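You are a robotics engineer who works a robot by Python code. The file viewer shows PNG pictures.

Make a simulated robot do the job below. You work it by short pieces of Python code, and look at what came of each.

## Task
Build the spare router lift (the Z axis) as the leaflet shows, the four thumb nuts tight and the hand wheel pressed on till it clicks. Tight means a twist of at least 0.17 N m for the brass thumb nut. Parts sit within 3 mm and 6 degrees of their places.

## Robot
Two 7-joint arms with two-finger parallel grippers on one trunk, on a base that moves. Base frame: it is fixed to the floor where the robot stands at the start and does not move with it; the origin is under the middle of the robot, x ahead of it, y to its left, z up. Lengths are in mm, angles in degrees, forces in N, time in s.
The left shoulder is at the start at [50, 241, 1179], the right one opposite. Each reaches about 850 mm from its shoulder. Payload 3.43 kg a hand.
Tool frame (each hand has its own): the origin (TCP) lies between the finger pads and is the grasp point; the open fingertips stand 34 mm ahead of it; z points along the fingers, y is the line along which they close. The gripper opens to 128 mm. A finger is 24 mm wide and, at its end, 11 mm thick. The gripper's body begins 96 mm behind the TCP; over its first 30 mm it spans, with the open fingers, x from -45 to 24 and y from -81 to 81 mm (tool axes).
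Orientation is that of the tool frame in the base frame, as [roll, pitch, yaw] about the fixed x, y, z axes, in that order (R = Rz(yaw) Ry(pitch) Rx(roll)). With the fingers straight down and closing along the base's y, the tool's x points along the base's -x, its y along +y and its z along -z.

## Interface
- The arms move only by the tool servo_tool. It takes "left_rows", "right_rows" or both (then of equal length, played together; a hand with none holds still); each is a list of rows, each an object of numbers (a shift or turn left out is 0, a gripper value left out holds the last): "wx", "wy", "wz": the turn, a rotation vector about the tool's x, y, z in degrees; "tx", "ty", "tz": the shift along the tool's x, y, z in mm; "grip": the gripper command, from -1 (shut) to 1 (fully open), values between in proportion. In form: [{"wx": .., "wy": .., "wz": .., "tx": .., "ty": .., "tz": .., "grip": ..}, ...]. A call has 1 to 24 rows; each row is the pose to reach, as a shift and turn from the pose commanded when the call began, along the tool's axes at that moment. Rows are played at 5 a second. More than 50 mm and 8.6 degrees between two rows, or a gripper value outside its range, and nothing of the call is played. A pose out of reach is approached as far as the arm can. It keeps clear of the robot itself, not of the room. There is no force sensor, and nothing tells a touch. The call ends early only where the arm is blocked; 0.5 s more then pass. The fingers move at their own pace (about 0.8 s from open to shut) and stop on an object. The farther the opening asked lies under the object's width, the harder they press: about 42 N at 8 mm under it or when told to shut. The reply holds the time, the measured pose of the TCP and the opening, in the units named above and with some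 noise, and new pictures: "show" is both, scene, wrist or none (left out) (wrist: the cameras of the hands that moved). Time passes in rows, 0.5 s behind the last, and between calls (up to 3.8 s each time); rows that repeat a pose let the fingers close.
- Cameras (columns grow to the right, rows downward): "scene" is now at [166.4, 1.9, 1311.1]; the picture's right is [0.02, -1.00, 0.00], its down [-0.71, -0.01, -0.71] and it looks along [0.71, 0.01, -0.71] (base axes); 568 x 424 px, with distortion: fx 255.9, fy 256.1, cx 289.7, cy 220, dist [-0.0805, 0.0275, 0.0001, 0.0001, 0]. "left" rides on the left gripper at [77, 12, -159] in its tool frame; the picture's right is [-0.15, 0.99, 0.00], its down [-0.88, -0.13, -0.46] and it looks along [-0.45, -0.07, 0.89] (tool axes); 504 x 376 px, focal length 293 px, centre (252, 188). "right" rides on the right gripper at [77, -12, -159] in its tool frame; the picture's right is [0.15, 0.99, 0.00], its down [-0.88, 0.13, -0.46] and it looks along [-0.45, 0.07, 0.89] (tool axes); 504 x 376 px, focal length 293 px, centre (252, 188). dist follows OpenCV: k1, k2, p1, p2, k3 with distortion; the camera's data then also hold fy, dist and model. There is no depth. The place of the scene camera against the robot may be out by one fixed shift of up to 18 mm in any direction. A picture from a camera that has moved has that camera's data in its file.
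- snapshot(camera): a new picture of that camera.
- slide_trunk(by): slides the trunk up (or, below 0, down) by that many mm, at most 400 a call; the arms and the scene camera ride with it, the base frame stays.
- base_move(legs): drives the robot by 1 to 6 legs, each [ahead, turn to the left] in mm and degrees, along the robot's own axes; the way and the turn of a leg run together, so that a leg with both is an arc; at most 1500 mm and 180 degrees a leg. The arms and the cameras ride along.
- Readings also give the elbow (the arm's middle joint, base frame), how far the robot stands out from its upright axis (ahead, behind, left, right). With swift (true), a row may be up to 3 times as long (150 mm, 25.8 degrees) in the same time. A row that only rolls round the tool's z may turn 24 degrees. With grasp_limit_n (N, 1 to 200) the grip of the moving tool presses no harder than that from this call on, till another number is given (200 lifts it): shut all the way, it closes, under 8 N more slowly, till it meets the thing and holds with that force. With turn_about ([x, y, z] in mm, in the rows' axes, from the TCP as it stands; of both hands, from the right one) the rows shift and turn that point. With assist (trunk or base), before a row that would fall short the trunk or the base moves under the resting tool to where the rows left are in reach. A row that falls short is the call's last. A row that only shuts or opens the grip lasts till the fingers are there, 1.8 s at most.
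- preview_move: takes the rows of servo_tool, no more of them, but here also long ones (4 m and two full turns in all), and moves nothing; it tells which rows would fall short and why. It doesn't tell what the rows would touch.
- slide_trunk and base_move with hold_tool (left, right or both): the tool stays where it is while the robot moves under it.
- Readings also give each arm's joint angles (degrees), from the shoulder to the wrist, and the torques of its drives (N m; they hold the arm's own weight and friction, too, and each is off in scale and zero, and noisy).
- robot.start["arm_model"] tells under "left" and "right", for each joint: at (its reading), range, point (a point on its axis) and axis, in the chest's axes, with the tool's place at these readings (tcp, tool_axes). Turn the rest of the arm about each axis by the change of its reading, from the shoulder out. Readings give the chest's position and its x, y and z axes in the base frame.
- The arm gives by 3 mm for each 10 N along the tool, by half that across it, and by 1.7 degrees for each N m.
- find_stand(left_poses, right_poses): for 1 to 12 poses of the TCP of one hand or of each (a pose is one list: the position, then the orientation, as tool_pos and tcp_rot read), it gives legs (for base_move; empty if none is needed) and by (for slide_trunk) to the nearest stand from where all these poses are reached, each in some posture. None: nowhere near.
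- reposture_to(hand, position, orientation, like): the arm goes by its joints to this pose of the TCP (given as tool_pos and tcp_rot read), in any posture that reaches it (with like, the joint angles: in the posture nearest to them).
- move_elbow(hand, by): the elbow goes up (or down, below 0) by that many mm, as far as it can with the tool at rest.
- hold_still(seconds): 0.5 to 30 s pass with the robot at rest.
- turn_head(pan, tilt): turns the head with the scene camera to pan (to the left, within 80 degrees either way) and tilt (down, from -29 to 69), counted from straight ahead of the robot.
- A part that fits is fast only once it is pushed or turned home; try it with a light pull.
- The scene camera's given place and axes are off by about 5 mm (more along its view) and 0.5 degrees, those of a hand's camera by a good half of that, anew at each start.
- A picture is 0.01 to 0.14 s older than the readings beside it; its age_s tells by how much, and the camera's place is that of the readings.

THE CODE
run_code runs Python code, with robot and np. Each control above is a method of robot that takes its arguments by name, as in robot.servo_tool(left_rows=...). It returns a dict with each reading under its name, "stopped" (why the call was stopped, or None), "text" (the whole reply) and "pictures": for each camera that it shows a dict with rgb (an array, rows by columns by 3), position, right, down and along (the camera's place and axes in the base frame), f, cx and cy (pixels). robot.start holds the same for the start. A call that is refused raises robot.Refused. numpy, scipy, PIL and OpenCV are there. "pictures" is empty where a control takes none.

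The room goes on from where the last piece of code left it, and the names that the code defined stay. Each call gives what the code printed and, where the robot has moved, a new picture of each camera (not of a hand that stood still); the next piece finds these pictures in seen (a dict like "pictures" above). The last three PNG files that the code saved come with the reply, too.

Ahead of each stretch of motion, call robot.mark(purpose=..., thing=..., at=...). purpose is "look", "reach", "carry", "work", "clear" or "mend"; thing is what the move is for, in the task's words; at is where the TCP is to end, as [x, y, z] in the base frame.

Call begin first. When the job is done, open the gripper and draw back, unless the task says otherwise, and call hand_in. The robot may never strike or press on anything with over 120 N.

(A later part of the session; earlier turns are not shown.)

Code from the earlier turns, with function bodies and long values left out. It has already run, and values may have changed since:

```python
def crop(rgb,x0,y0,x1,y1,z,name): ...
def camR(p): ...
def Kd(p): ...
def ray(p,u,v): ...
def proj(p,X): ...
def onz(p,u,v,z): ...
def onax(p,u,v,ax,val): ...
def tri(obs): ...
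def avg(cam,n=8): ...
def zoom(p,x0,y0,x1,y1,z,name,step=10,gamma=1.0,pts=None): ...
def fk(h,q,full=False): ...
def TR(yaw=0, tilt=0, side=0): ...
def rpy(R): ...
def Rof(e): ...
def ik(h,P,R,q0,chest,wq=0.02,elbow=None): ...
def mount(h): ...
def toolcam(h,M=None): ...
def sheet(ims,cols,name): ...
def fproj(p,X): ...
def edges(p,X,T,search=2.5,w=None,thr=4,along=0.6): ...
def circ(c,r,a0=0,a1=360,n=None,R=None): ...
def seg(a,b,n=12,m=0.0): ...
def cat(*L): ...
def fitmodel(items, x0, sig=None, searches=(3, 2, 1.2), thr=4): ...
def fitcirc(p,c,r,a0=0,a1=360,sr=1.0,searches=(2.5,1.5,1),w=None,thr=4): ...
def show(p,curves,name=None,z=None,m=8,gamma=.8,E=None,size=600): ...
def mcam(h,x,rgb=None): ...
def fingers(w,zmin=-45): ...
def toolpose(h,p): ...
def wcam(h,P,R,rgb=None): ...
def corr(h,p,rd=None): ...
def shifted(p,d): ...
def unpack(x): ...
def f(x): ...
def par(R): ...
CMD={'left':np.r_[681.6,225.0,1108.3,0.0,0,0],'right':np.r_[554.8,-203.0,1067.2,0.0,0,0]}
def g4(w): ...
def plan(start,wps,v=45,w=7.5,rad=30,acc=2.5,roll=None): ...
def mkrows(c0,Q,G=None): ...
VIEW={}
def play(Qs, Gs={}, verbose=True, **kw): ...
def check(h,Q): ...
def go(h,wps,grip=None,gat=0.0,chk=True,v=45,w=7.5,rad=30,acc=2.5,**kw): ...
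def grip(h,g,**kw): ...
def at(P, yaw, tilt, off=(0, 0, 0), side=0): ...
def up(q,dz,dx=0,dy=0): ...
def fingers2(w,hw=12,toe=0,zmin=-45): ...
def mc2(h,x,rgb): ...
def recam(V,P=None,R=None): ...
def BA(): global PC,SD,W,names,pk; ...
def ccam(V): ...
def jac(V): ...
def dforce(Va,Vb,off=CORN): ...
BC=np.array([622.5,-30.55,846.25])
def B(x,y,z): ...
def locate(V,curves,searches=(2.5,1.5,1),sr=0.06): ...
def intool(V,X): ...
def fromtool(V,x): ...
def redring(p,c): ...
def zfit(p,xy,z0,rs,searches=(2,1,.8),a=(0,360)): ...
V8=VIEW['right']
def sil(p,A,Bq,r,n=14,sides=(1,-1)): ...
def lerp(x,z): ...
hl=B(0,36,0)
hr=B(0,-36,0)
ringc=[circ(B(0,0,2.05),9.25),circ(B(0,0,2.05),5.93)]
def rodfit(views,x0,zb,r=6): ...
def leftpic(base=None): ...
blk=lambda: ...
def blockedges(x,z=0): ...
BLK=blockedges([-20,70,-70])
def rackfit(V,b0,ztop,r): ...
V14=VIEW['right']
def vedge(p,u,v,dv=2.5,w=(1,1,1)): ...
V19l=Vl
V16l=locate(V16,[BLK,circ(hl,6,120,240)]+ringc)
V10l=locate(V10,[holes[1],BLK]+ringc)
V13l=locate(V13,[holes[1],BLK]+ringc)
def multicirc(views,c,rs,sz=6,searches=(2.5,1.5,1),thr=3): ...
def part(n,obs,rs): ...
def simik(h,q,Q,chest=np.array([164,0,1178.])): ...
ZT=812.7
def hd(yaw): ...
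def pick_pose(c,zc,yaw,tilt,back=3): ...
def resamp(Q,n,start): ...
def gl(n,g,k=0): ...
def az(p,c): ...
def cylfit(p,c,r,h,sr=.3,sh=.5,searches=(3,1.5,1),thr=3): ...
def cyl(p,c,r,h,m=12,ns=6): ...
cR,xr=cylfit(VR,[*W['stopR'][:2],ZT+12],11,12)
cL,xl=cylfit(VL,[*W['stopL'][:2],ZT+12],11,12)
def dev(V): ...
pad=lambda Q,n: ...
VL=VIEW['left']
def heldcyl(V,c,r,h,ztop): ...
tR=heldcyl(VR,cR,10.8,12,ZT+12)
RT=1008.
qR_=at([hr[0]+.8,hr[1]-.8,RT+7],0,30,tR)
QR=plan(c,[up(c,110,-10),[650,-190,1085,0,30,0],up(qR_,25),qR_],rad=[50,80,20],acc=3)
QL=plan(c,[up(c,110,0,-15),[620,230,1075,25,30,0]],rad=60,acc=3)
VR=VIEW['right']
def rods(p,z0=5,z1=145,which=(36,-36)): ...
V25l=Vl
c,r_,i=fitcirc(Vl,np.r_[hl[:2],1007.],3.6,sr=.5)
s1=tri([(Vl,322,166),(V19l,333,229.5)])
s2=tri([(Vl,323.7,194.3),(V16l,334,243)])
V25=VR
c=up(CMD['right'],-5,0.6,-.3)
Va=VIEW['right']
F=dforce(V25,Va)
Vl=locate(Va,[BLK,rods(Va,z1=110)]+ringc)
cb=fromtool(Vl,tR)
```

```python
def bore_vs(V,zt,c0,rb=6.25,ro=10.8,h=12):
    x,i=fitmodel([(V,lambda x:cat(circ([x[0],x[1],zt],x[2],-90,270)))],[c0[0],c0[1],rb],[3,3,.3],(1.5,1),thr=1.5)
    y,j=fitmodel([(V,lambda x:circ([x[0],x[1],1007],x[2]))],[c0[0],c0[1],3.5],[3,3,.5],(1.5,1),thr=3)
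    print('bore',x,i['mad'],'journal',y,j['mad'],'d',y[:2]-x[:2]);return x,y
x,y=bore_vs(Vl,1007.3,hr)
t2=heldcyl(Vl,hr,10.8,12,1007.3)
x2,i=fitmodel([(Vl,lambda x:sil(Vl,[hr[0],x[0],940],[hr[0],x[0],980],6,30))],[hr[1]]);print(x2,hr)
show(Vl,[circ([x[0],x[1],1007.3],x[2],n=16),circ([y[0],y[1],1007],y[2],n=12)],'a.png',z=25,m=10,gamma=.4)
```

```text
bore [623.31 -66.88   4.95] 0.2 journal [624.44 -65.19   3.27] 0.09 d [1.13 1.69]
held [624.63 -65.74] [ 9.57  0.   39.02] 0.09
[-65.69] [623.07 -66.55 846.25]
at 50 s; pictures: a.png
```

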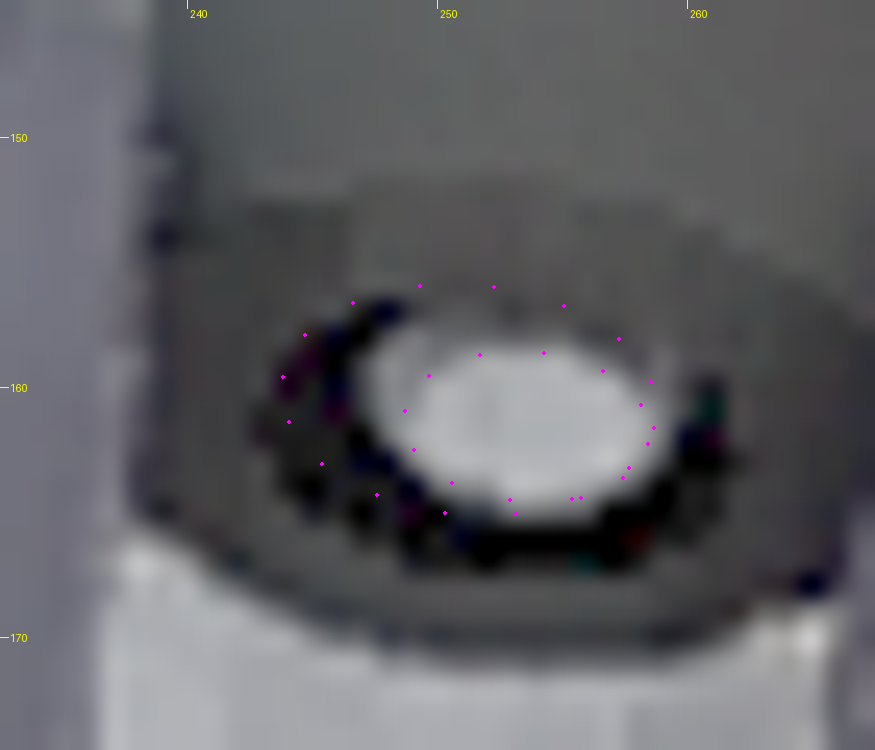

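```python
robot.mark(purpose='mend',thing='right stop collar caught on the rod shoulder',at=list(up(CMD['right'],11)[:3]))
go('right',up(CMD['right'],11,0,0),v=8,acc=1);Vb=VIEW['right'];print(dforce(V25,Vb))
Vl=locate(Vb,[BLK,rods(Vb,z1=110,which=(36,))]+ringc);cb=fromtool(Vl,tR);print(cb-hr,Vl['P']-Vb['cmd'][:3])
def rodtop(V,c0,z=1007):
    y,j=fitmodel([(V,lambda x:circ([x[0],x[1],z],x[2]))],[c0[0],c0[1],3.4],[3,3,.3],(2,1.5,1),thr=3);print('journal',y,j['mad']);return y
y=rodtop(Vl,hr);t2=heldcyl(Vl,hr,10.8,12,cb[2]+12)
x2,i=fitmodel([(Vl,lambda x:sil(Vl,[hr[0],x[0],940],[hr[0],x[0],980],6,30))],[hr[1]]);print(x2,hr)
show(Vl,[circ([y[0],y[1],1007],y[2],n=12),circ(fromtool(Vl,t2)+[0,0,12],6.2,n=16)],'a.png',z=25,m=10,gamma=.4)
```

```text
right #28 t 50.6 cmd [ 614.09  -67.57 1034.7     0.     30.      0.  ] dev [-1.79 -0.13 -0.9 ] [-1.69  0.64 -1.02] [0.1  0.08 0.08] w 19.7 
   q [  95.6   27.5  -83.9  121.  -111.4   96.1  -89. ] tau [11.88 -0.57  6.2  -0.22 -0.62  0.04  0.01] elb [496.8, -369.6, 1209.5] chest [164.2, 0.2, 1180.1]
(array([ 0.16,  0.46, -0.41]), array([-0.14]))
locate [ 0.32  0.78  0.55 -0.02  0.01  0.01] mad 0.11 n 209 sd [0.27 0.25 0.27]
[  0.02  -0.03 150.33] [-1.43  1.01 -0.43]
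journal [624.24 -66.2    3.2 ] 0.05
held [623.04 -66.48] [ 9.91  0.02 37.82] 0.16
[-66.35] [623.07 -66.55 846.25]
at 51 s; pictures: scene, a.png
```

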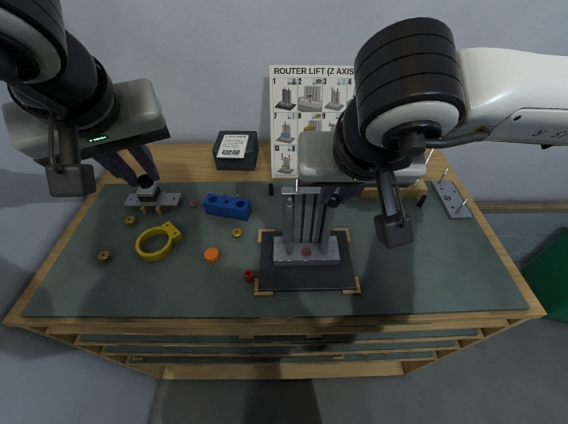

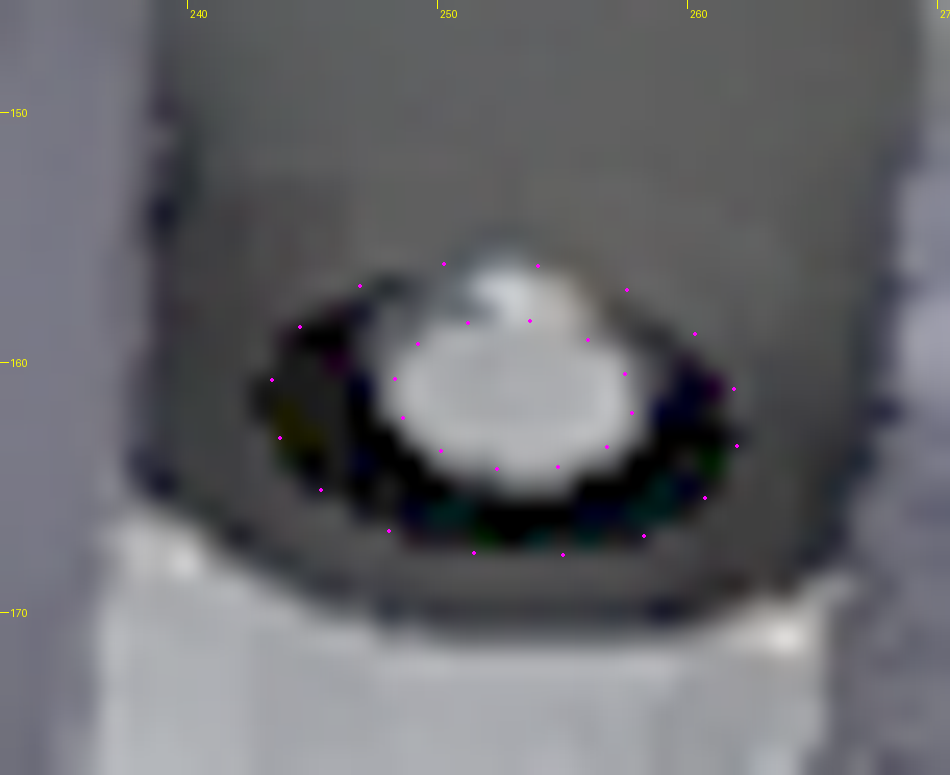

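```python
c=up(CMD['right'],0,0.3,0.4)
play({'right':np.array([c,up(c,-.7),up(c,-1.8),up(c,-3.2)])});Va=VIEW['right'];print(dforce(Vb,Va))
Vl=locate(Va,[BLK,rods(Va,z1=110,which=(36,))]+ringc);cb=fromtool(Vl,tR);print(cb-hr,Vl['P']-Va['cmd'][:3])
y=rodtop(Vl,hr)
show(Vl,[circ([y[0],y[1],1007],y[2],n=12),circ(cb+[0,0,12],6.2,n=16)],'a.png',z=25,m=10,gamma=.4)
```

```text
right #29 t 51.7 cmd [ 614.39  -67.17 1031.5     0.     30.      0.  ] dev [-1.09 -0.13  1.9 ] [-2.86 -0.73  2.86] [0.08 0.32 0.09] w 19.7 
   q [  95.5   27.5  -84.   121.2 -111.8   96.   -88.9] tau [ 9.98 -0.32  4.45 -0.1  -0.04 -0.01 -0.01] elb [495.5, -365.5, 1210.3] chest [163.9, 0.2, 1180.4]
(array([-0.29, -0.1 ,  5.13]), array([4.76]))
locate [ 0.44  1.13 -0.27  0.01  0.03  0.02] mad 0.12 n 207 sd [0.27 0.25 0.27]
[  0.3    0.15 149.64] [-1.59  0.77  2.04]
journal [623.57 -66.88   3.17] 0.06
at 52 s; pictures: scene, a.png
```

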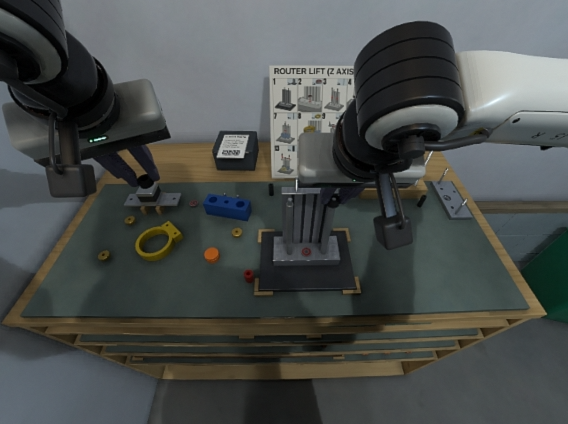

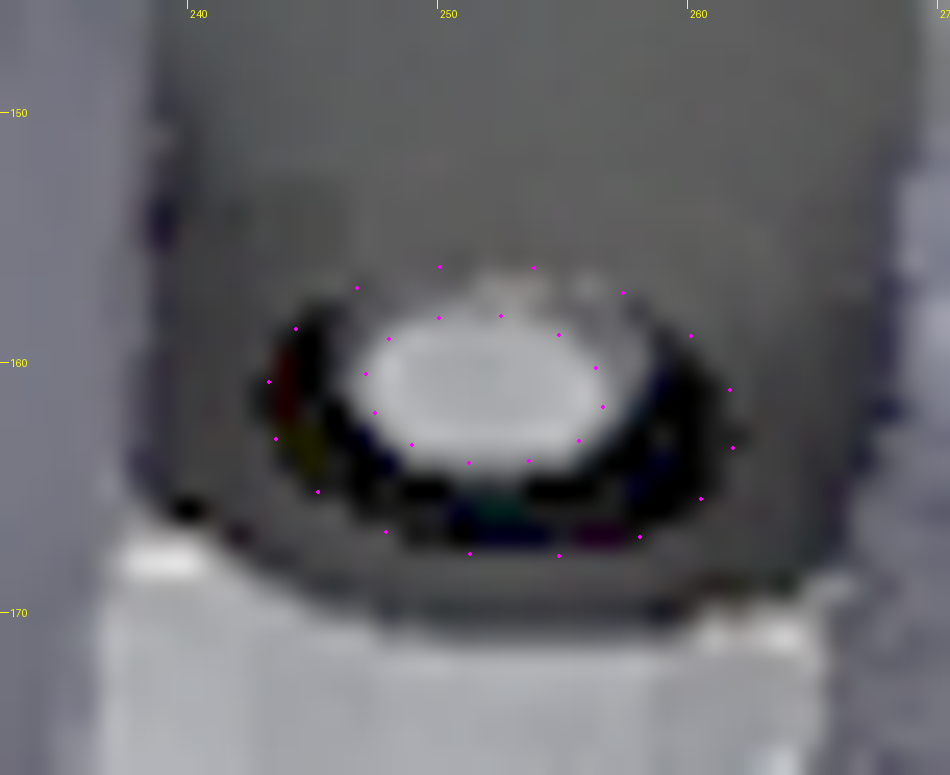

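```python
ims=[zoom(V25,335,128,370,165,18,None,gamma=.8),zoom(V25,240,112,275,149,18,None),zoom(V14,235,172,270,209,18,None),zoom(V8,235,143,270,180,18,None),zoom(V19l,352,185,387,222,18,None),zoom(Va,340,143,375,180,18,None)]
sheet(ims,3,'a.png')
```

```text
at 52 s; pictures: a.png
```

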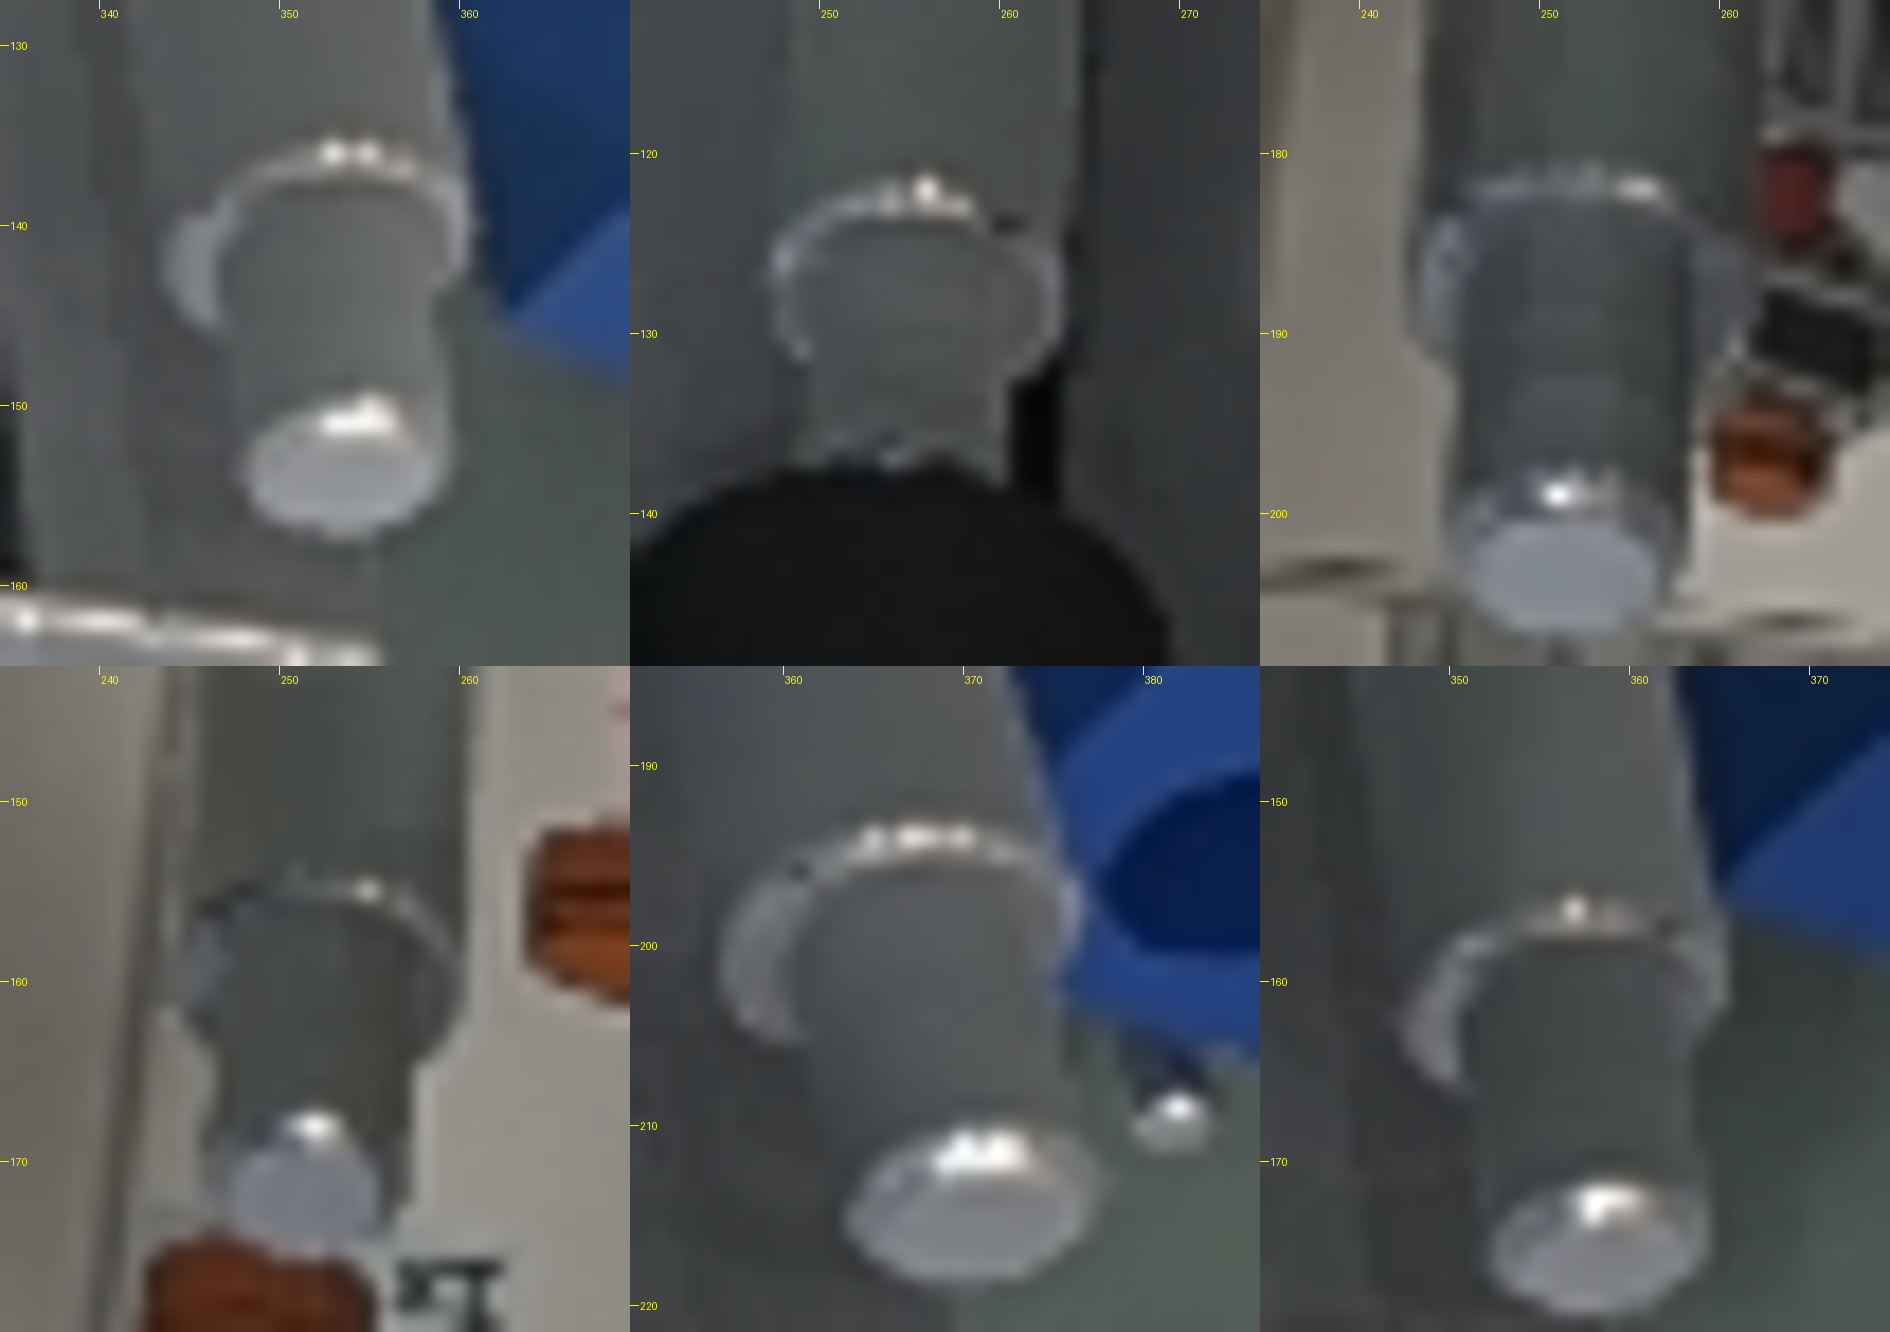

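```python
for p,x0,a,b in [(V14,837,(251.9,187.7),(251.4,203.6)),(V19l,hl[0],(366.6,199.7),(370.2,215.5)),(V25l,hl[0],(352,141),(353.3,154.3)),(V8,837,(251.9,160),(251.4,172.2))]:
    A=onax(p,*a,0,x0);Bq=onax(p,*b,0,x0);print(A,Bq,Bq[2]-A[2])
```

```text
[ 837.   -278.09  977.65] [ 837.   -277.81  990.21] 12.562972252216355
[621.93   5.86 995.44] [ 621.93    5.16 1007.95] 12.517475441080137
[621.93   5.47 995.17] [ 621.93    4.87 1008.  ] 12.835762644788701
[ 837.   -217.87  975.69] [ 837.   -217.66  988.51] 12.81824112765048
at 52 s; pictures: none, as the robot has not moved
```

```python
c0=up(CMD['right'],3.7);c=up(c0,0,-1.6,-0.3)
robot.mark(purpose='carry',thing='right stop collar onto its rod',at=list(up(c,-150)[:3]))
play({'right':np.array([c0,c,up(c,-.7),up(c,-2.2),up(c,-4.5)])});Va=VIEW['right'];print(dforce(Vb,Va))
Vl=locate(Va,[BLK,rods(Va,z1=110,which=(36,))]+ringc);cb=fromtool(Vl,tR);print(cb-hr,Vl['P']-Va['cmd'][:3])
zoom(Va,230,135,275,180,18,'a.png',gamma=.4)
```

```text
right #30 t 52.9 cmd [ 612.79  -67.47 1030.7     0.     30.      0.  ] dev [-0.79  0.37  2.6 ] [-1.63  1.36  3.03] [-0.04  0.44  0.28] w 19.7 
   q [  95.5   27.5  -84.   121.5 -111.9   96.1  -88.6] tau [ 8.83 -0.42  4.28 -0.18  0.03 -0.1   0.01] elb [495.5, -365.5, 1210.3] chest [163.7, 0.2, 1180.4]
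(array([-0.82, -0.48,  6.76]), array([5.67]))
locate [-0.19 -0.09  0.22 -0.06  0.01  0.02] mad 0.12 n 205 sd [0.27 0.25 0.27]
[ -1.04  -0.14 149.82] [-1.42  0.72  3.  ]
at 53 s; pictures: scene, a.png
```

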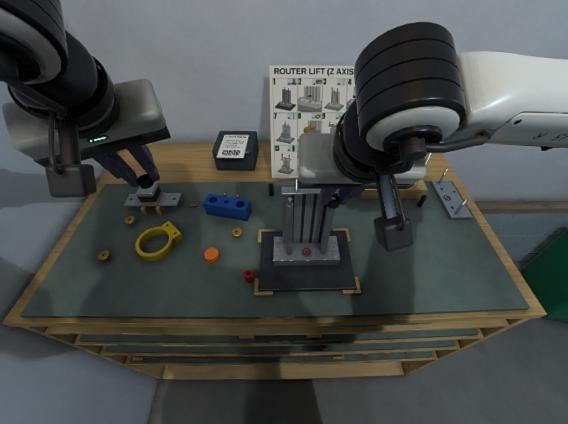

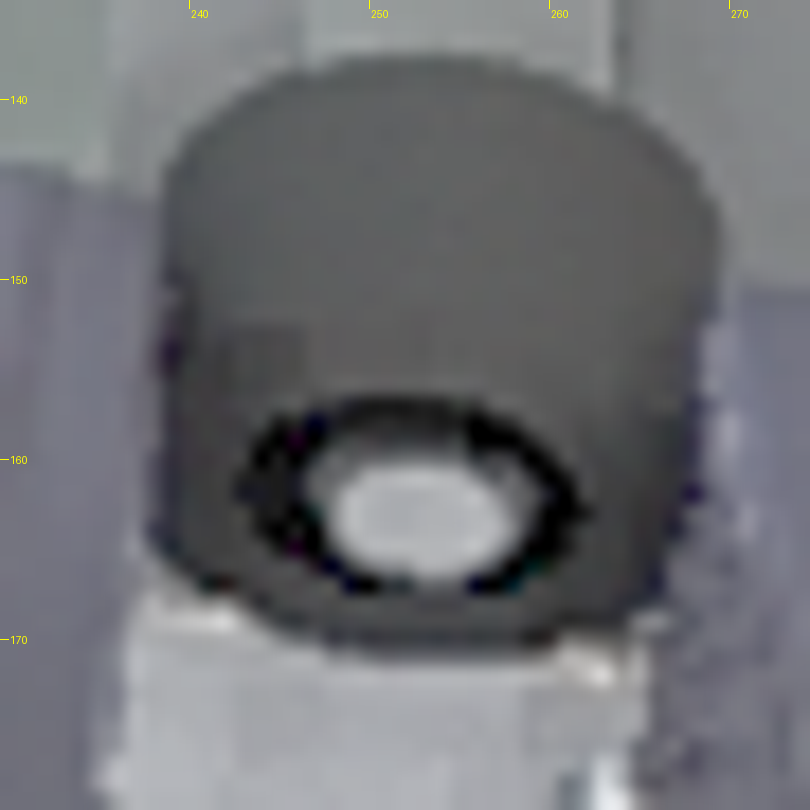

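```python
robot.mark(purpose='mend',thing='right stop collar caught on the rod shoulder',at=[613.2,-67.1,1034.6])
c0=up(CMD['right'],3.9);c=np.r_[613.2,-67.1,1034.5,0,30,0]
play({'right':np.array([c0,c])});Va=VIEW['right'];print(dforce(Vb,Va))
Vl=locate(Va,[BLK,rods(Va,z1=110,which=(36,))]+ringc);cb=fromtool(Vl,tR);print(cb-hr,Vl['P']-Va['cmd'][:3])
y=rodtop(Vl,hr-[1,0,0],1009);print(fproj(Vl,[y[0],y[1],1009]),fproj(Vl,cb+[0,0,12]),y[:2]-cb[:2])
zoom(Va,230,135,275,180,18,'a.png',gamma=.4)
```

```text
right #31 t 53.5 cmd [ 613.2  -67.1 1034.5    0.    30.     0. ] dev [-1.  -0.1 -1.1] [-2.14  1.08 -1.6 ] [-0.02  0.1   0.15] w 19.7 
   q [  95.6   27.5  -83.9  121.3 -111.4   96.1  -88.8] tau [11.05 -0.87  5.83 -0.92 -0.55 -0.05 -0.06] elb [495.5, -365.5, 1210.3] chest [164.2, 0.2, 1180.2]
(array([-0.96, -0.35,  2.14]), array([0.91]))
locate [-0.01 -0.1   0.69 -0.07  0.01  0.05] mad 0.12 n 204 sd [0.27 0.26 0.27]
[ -1.03  -0.17 149.88] [-1.6   0.39 -0.69]
journal [622.1  -66.4    3.15] 0.06
[[252.92 163.23]] [[252.56 162.06]] [0.07 0.32]
at 53 s; pictures: scene, a.png
```

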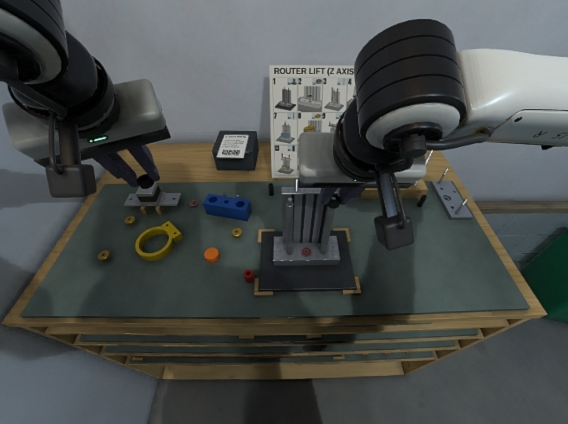

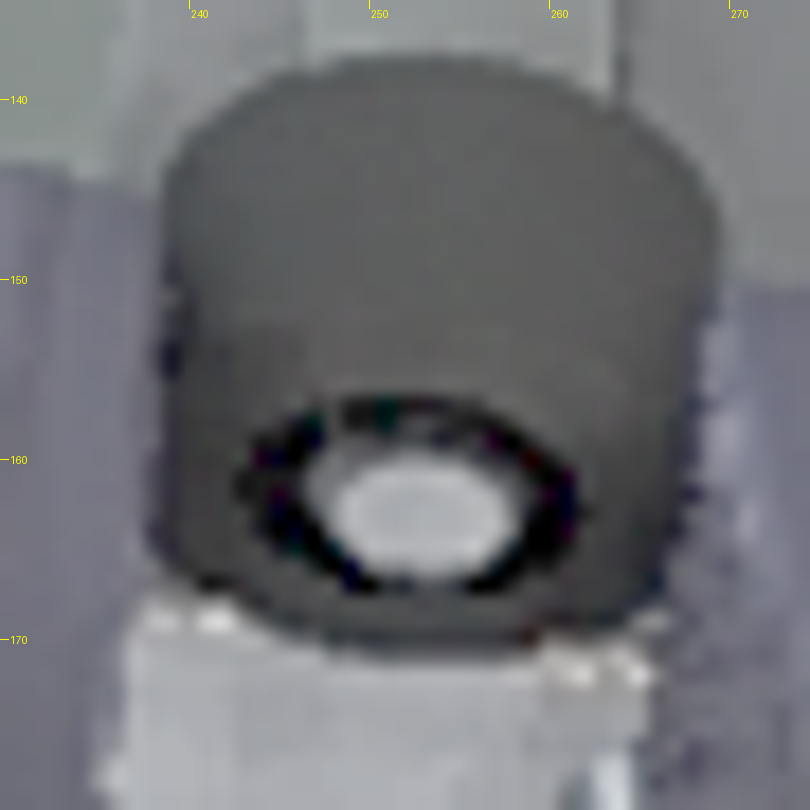

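```python
c=up(CMD['right'],1.6,0.35,0.35)
robot.mark(purpose='carry',thing='right stop collar onto its rod',at=list(up(c,-150)[:3]))
play({'right':np.array([c,up(c,-.6),up(c,-1.8),up(c,-3.2),up(c,-4.6)])});Va=VIEW['right'];print(dforce(Vb,Va))
def chk(Va):
    Vl=locate(Va,[BLK,rods(Va,z1=110,which=(36,))]+ringc);cb=fromtool(Vl,tR);print(cb-hr,Vl['P']-Va['cmd'][:3])
    y=rodtop(Vl,hr-[1,0,0],1009);print(fproj(Vl,[y[0],y[1],1009]),fproj(Vl,cb+[0,0,12]),y[:2]-cb[:2])
    zoom(Va,230,135,275,180,18,'a.png',gamma=.4)
chk(Va)
```

```text
right #32 t 54.7 cmd [ 613.55  -66.75 1031.5     0.     30.      0.  ] dev [-1.85  0.15  2.2 ] [-1.61 -0.62  2.18] [0.01 0.43 0.12] w 19.7 
   q [  95.5   27.4  -84.   121.3 -111.8   96.1  -88.6] tau [ 9.45 -0.8   4.23 -0.86 -0.2  -0.16 -0.04] elb [496.5, -367.2, 1210.7] chest [163.9, 0.2, 1180.4]
(array([-1.97, -0.73,  6.92]), array([4.39]))
locate [-0.14  1.04  0.01 -0.01  0.03  0.03] mad 0.11 n 205 sd [0.27 0.25 0.27]
[ -0.8    0.67 149.74] [-1.93  0.86  2.12]
journal [621.87 -66.22   3.13] 0.07
[[252.01 162.9 ]] [[252.56 162.12]] [-0.39 -0.34]
at 55 s; pictures: scene, a.png
```

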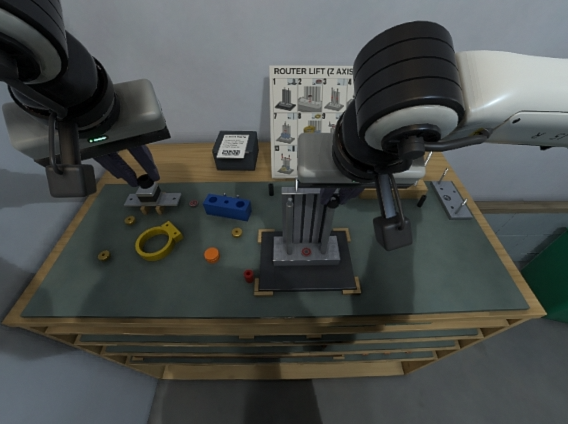

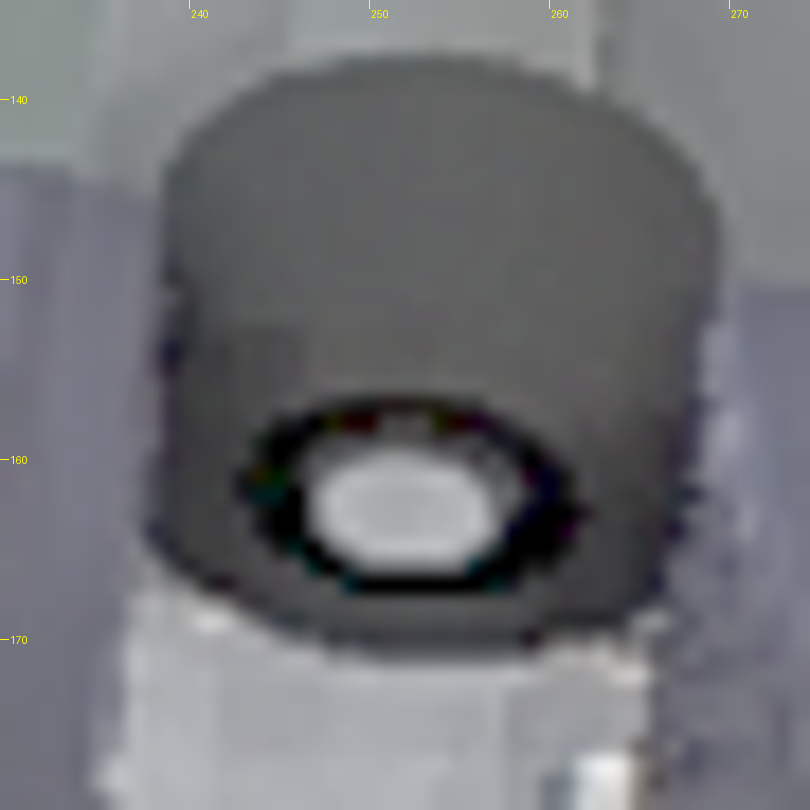

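```python
def wiggle(c,off,amp=4,n=8,dz=0.0,rad=0.0,turns=1):
    X=c[:3]+TR(*c[3:])@np.array(off);Q=[]
    for k in range(n*turns):
        a=2*np.pi*k/n;s=(k+1)/(n*turns)
        Q.append(at(X+[rad*np.cos(a),rad*np.sin(a),-dz*s],c[3],c[4]+amp*np.cos(a),off,c[5]+amp*np.sin(a)))
    Q.append(up(c,-dz));return np.array(Q)
robot.mark(purpose='work',thing='right stop collar over the rod shoulder',at=list(CMD['right'][:3]))
play({'right':wiggle(CMD['right'],tR)});Va=VIEW['right'];print(dforce(Vb,Va));chk(Va)
```

```text
right #33 t 56.9 cmd [ 613.55  -66.75 1031.5     0.     30.      0.  ] dev [-0.25 -0.15  3.2 ] [-1.25 -0.76  2.54] [-0.17  0.4   0.14] w 19.7 
   q [  96.    27.3  -84.5  121.1 -111.6   95.8  -88.5] tau [ 9.82 -1.29  4.76 -0.06 -0.31 -0.01  0.04] elb [494.3, -365.1, 1212.2] chest [164.0, -0.3, 1180.3]
(array([-0.95, -0.29,  4.59]), array([3.38]))
locate [ 0.05  0.72 -0.57 -0.01  0.02  0.01] mad 0.1 n 205 sd [0.27 0.25 0.27]
[  0.37   0.06 149.86] [-0.74  0.28  2.24]
journal [623.34 -66.89   3.13] 0.03
[[251.87 163.01]] [[252.56 162.12]] [-0.1  -0.41]
at 57 s; pictures: scene, a.png
```

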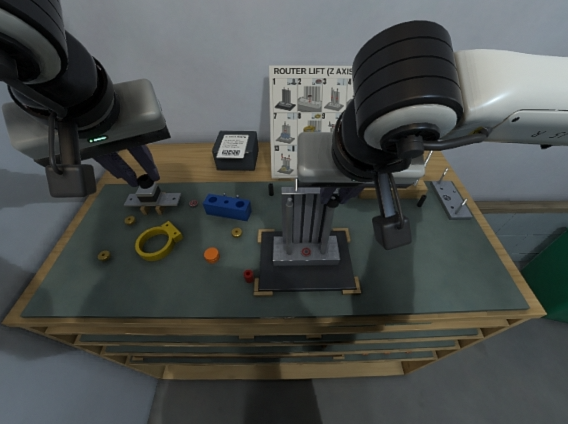

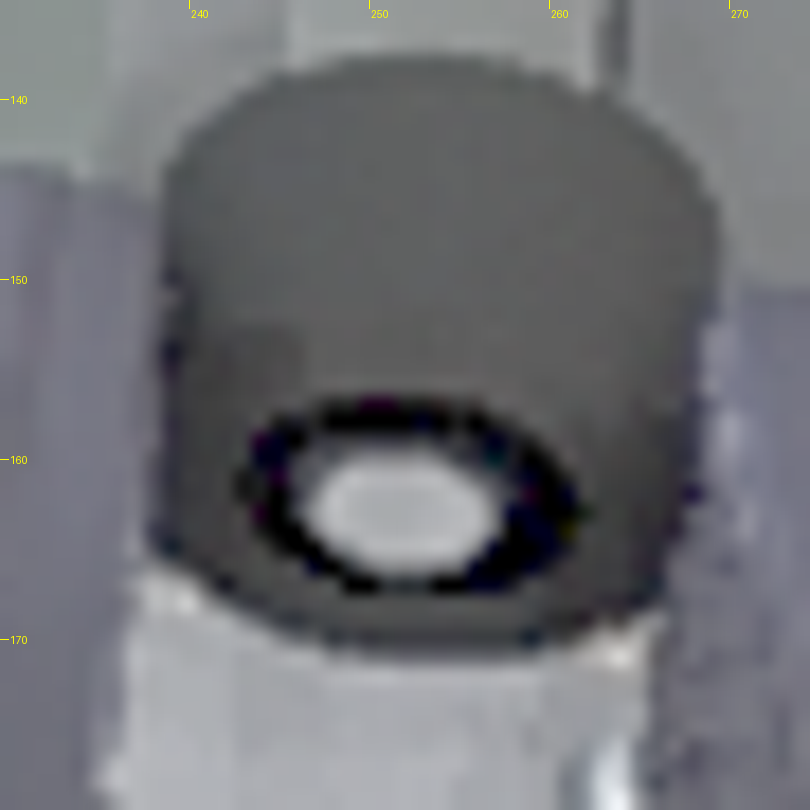

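```python
c=np.r_[613.3,-66.95,1034.0,0,30,0]      # just touching, centred
X=c[:3]+TR(*c[3:])@tR
P=lambda dx,dz,t:at(X+[dx,0,dz],0,30+t,tR)
play({'right':np.array([P(0,1.6,0),P(-.6,1.8,4.5),P(-1.5,1.8,9.3),P(-1.5,1.0,9.3),P(-1.3,-0.5,9.3),P(-.6,-2.5,9.3)])});Va=VIEW['right'];print(dforce(Vb,Va))
def chk(Va):
    Vl=locate(Va,[rods(Va,z0=60,z1=110,which=(36,)),seg(B(25,10,148.5),B(25,48,148.5),20),seg(B(25,50,60),B(25,50,145),20)],sr=.02);cb=fromtool(Vl,tR);print(cb-hr,Vl['P']-Va['cmd'][:3])
    zoom(Va,230,135,275,180,18,'a.png',gamma=.4)
chk(Va)
```

```text
right #34 t 58.4 cmd [ 606.74  -66.95 1029.33    0.     39.3     0.  ] dev [-0.04  1.45  1.57] [-1.51  0.72  1.61] [-0.18  0.02  0.23] w 19.7 
   q [  95.9   27.   -88.3  128.5 -121.8   97.4  -81. ] tau [ 9.82 -1.7   4.79  0.18 -0.52  0.02  0.01] elb [497.8, -364.0, 1210.2] chest [163.9, 0.2, 1180.4]
(array([-1.68, -0.21,  3.64]), array([1.89]))
locate [ 0.5  -0.02 -0.22 -0.   -0.    0.  ] mad 0.17 n 51 sd [0.99 0.49 0.55]
[ -0.26   0.69 148.93] [-0.28  1.06  1.38]
at 58 s; pictures: scene, right, a.png
```

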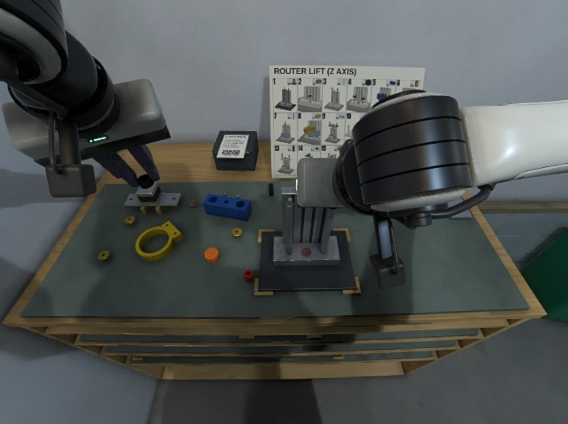

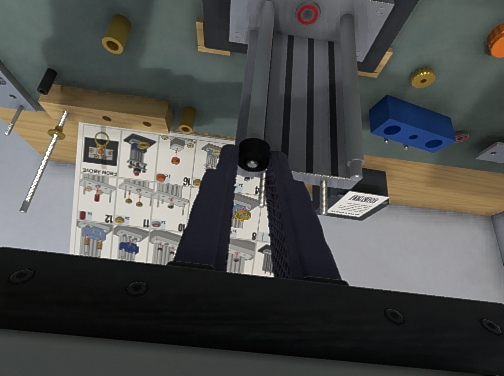

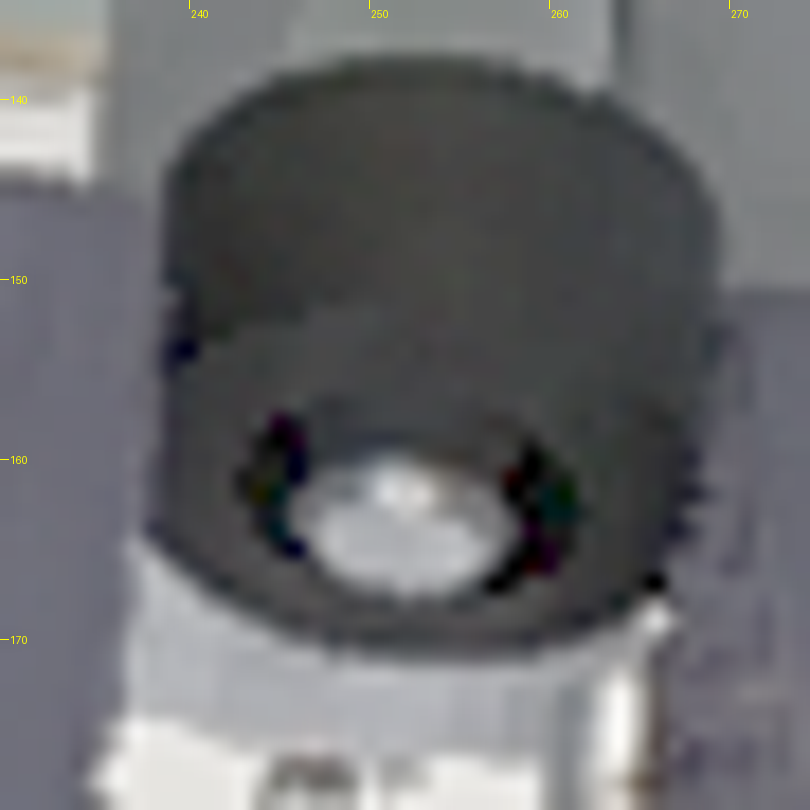

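```python
play({'right':np.array([P(-.3,-3.2,7),P(0,-3.8,4.5),P(0,-4.4,2),P(0,-5,0)])});Va=VIEW['right'];print(dforce(Vb,Va))
Vl=locate(Va,[BLK,rods(Va,z1=110,which=(36,))]+ringc);cb=fromtool(Vl,tR);print(cb-hr,Vl['P']-Va['cmd'][:3])
zoom(Va,230,135,275,180,18,'a.png',gamma=.4)
```

```text
right #35 t 59.6 cmd [ 613.3   -66.95 1029.      0.     30.      0.  ] dev [-0.8   1.15  4.8 ] [-1.52  2.53  4.97] [0.32 0.51 0.09] w 19.7 
   q [  96.1   27.3  -84.6  121.2 -111.6   95.6  -88.6] tau [ 8.33 -1.34  3.21 -0.07  0.5  -0.1   0.  ] elb [495.9, -368.0, 1209.3] chest [163.3, 0.5, 1181.0]
(array([-0.05, -0.47,  8.99]), array([8.85]))
locate [-0.32 -0.46 -0.17 -0.02  0.01 -0.03] mad 0.09 n 203 sd [0.27 0.25 0.27]
[ -0.54   0.92 149.83] [-1.48  1.29  4.69]
at 60 s; pictures: scene, right, a.png
```

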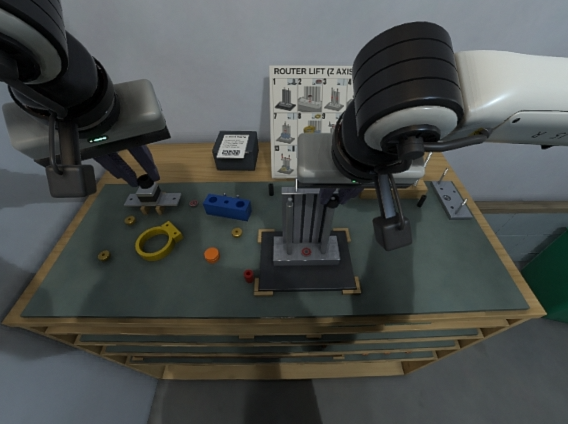

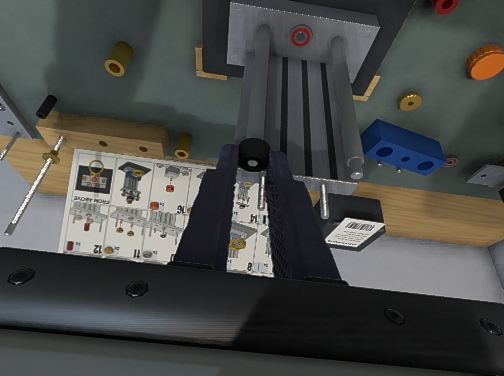

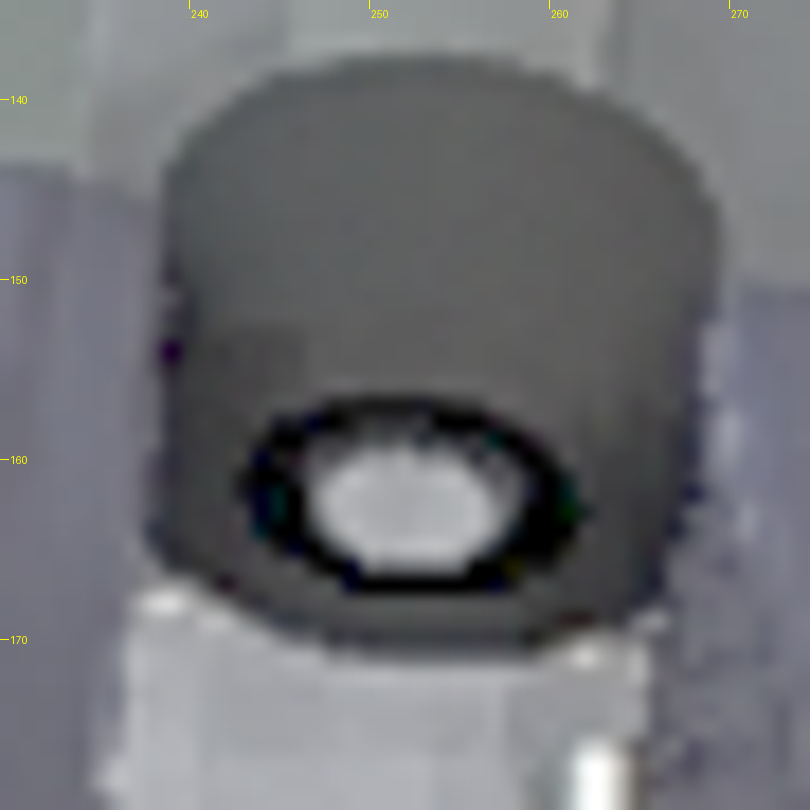

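```python
play({'right':np.array([P(0,-7,0),P(-.2,-9.5,0),P(-.4,-12,0)])});Va=VIEW['right'];print(dforce(Vb,Va))
Vl=locate(Va,[BLK,rods(Va,z1=110,which=(36,))]+ringc);cb=fromtool(Vl,tR);print(cb-hr,Vl['P']-Va['cmd'][:3])
zoom(Va,220,110,290,200,10,'a.png',gamma=.5)
```

```text
right #36 t 60.7 cmd [ 612.9   -66.95 1022.      0.     30.      0.  ] dev [-0.7   1.05 11.3 ] [-1.2   0.77 11.2 ] [0.09 1.58 0.29] w 19.7 
   q [  95.8   27.5  -85.   122.1 -113.1   95.4  -87.9] tau [ 3.37 -2.27 -0.97 -0.23  2.69 -0.37 -0.05] elb [493.6, -365.9, 1209.2] chest [163.0, 0.7, 1178.8]
(array([ 1.67, -1.13, 21.71]), array([23.55]))
locate [-0.17  0.65 -0.14 -0.05  0.01 -0.02] mad 0.11 n 197 sd [0.27 0.25 0.27]
[  0.11   1.14 149.42] [-1.13  1.44 11.08]
at 61 s; pictures: scene, a.png
```

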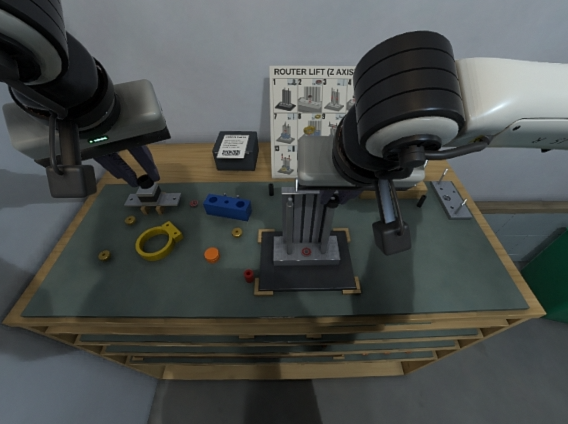

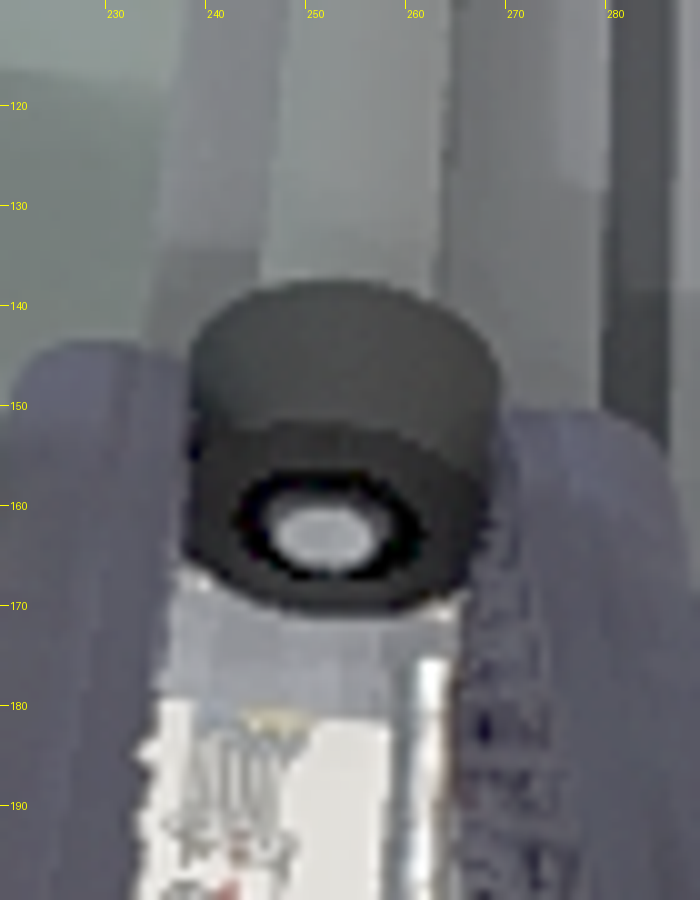

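```python
def state(Va):
    Vl=locate(Va,[BLK,rods(Va,z1=110,which=(36,))]+ringc);cb=fromtool(Vl,tR);print('collar',cb-hr,'F',dforce(Vb,Va))
    y=rodtop(Vl,onz(Vl,252,162.8,1009),1009);print(fproj(Vl,[y[0],y[1],1009]))
    zoom(Va,220,110,290,200,10,'a.png',gamma=.5)
play({'right':np.array([P(0,-6,0),P(0,-2.2,0),P(1.2,-2.2,0),P(2.4,-2.2,0),P(3.6,-2.2,0)])});Va=VIEW['right'];state(Va)
```

```text
right #37 t 61.8 cmd [ 616.9   -66.95 1031.8     0.     30.      0.  ] dev [-1.6   0.95  2.2 ] [-2.88  0.13  2.38] [0.27 0.18 0.04] w 19.7 
   q [  96.1   27.4  -84.6  120.6 -111.4   95.3  -89.3] tau [ 9.92 -1.13  4.65 -0.66 -0.17 -0.06  0.02] elb [493.8, -368.3, 1211.7] chest [165.4, -0.5, 1180.2]
locate [-0.01  0.49 -0.26 -0.01  0.03  0.  ] mad 0.11 n 206 sd [0.27 0.25 0.27]
collar [  2.01   0.62 149.84] F (array([-0.93, -0.42,  5.22]), array([4.02]))
journal [624.99 -66.24   3.1 ] 0.04
[[252.   163.01]]
at 62 s; pictures: scene, right, a.png
```

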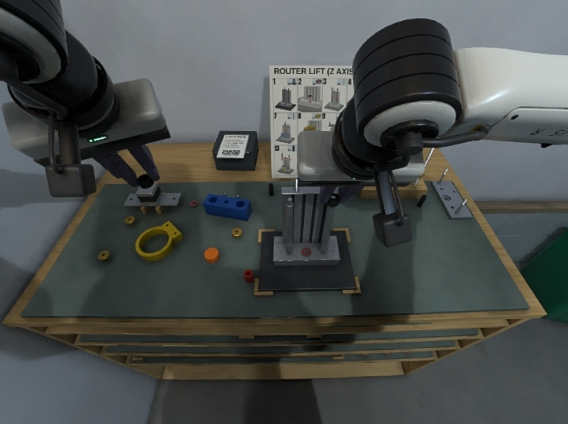

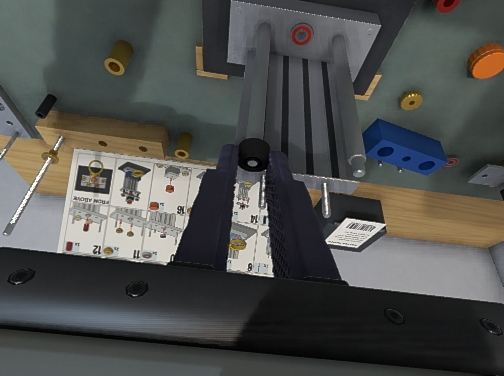

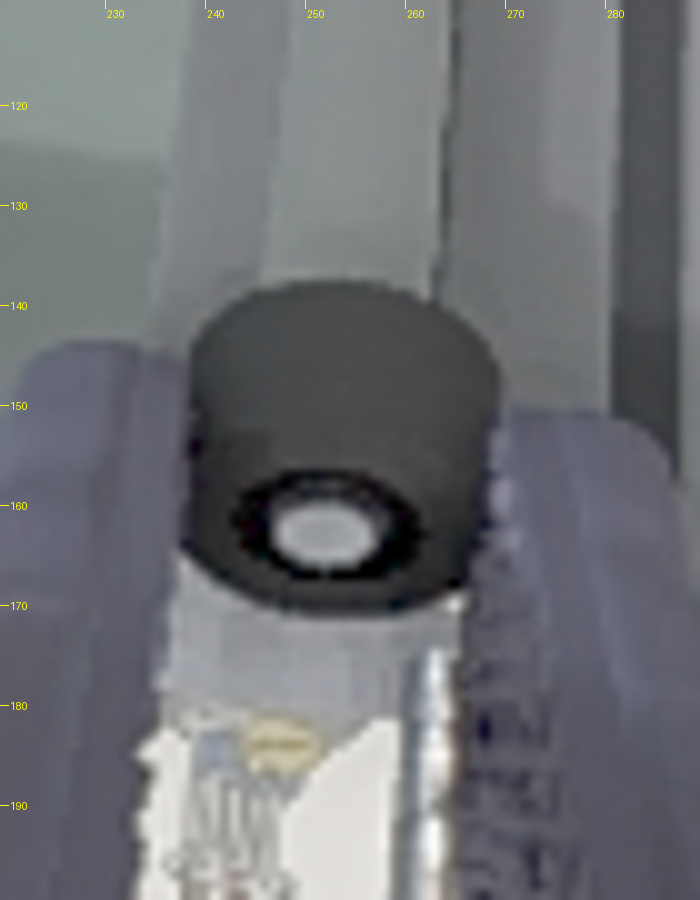

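```python
play({'right':np.array([P(x,-2.0,0) for x in (4.6,5.6,6.6,7.6)])});Va=VIEW['right'];state(Va)
```

```text
right #38 t 62.8 cmd [ 620.9   -66.95 1032.      0.     30.      0.  ] dev [-1.1  -0.05  1.7 ] [-2.37 -0.92  1.39] [ 0.35  0.   -0.07] w 19.7 
   q [  96.    27.5  -84.6  119.7 -111.3   95.   -90.2] tau [10.28 -0.33  5.29 -0.69 -0.38 -0.11 -0.01] elb [493.8, -368.3, 1211.7] chest [165.5, -0.5, 1180.2]
locate [-0.21  1.23  0.23  0.01  0.02 -0.01] mad 0.1 n 199 sd [0.27 0.24 0.26]
collar [  6.22   0.28 149.77] F (array([-1.13, -0.52,  3.88]), array([2.41]))
journal [629.51 -66.57   3.07] 0.04
[[251.92 163.34]]
at 63 s; pictures: scene, right, a.png
```

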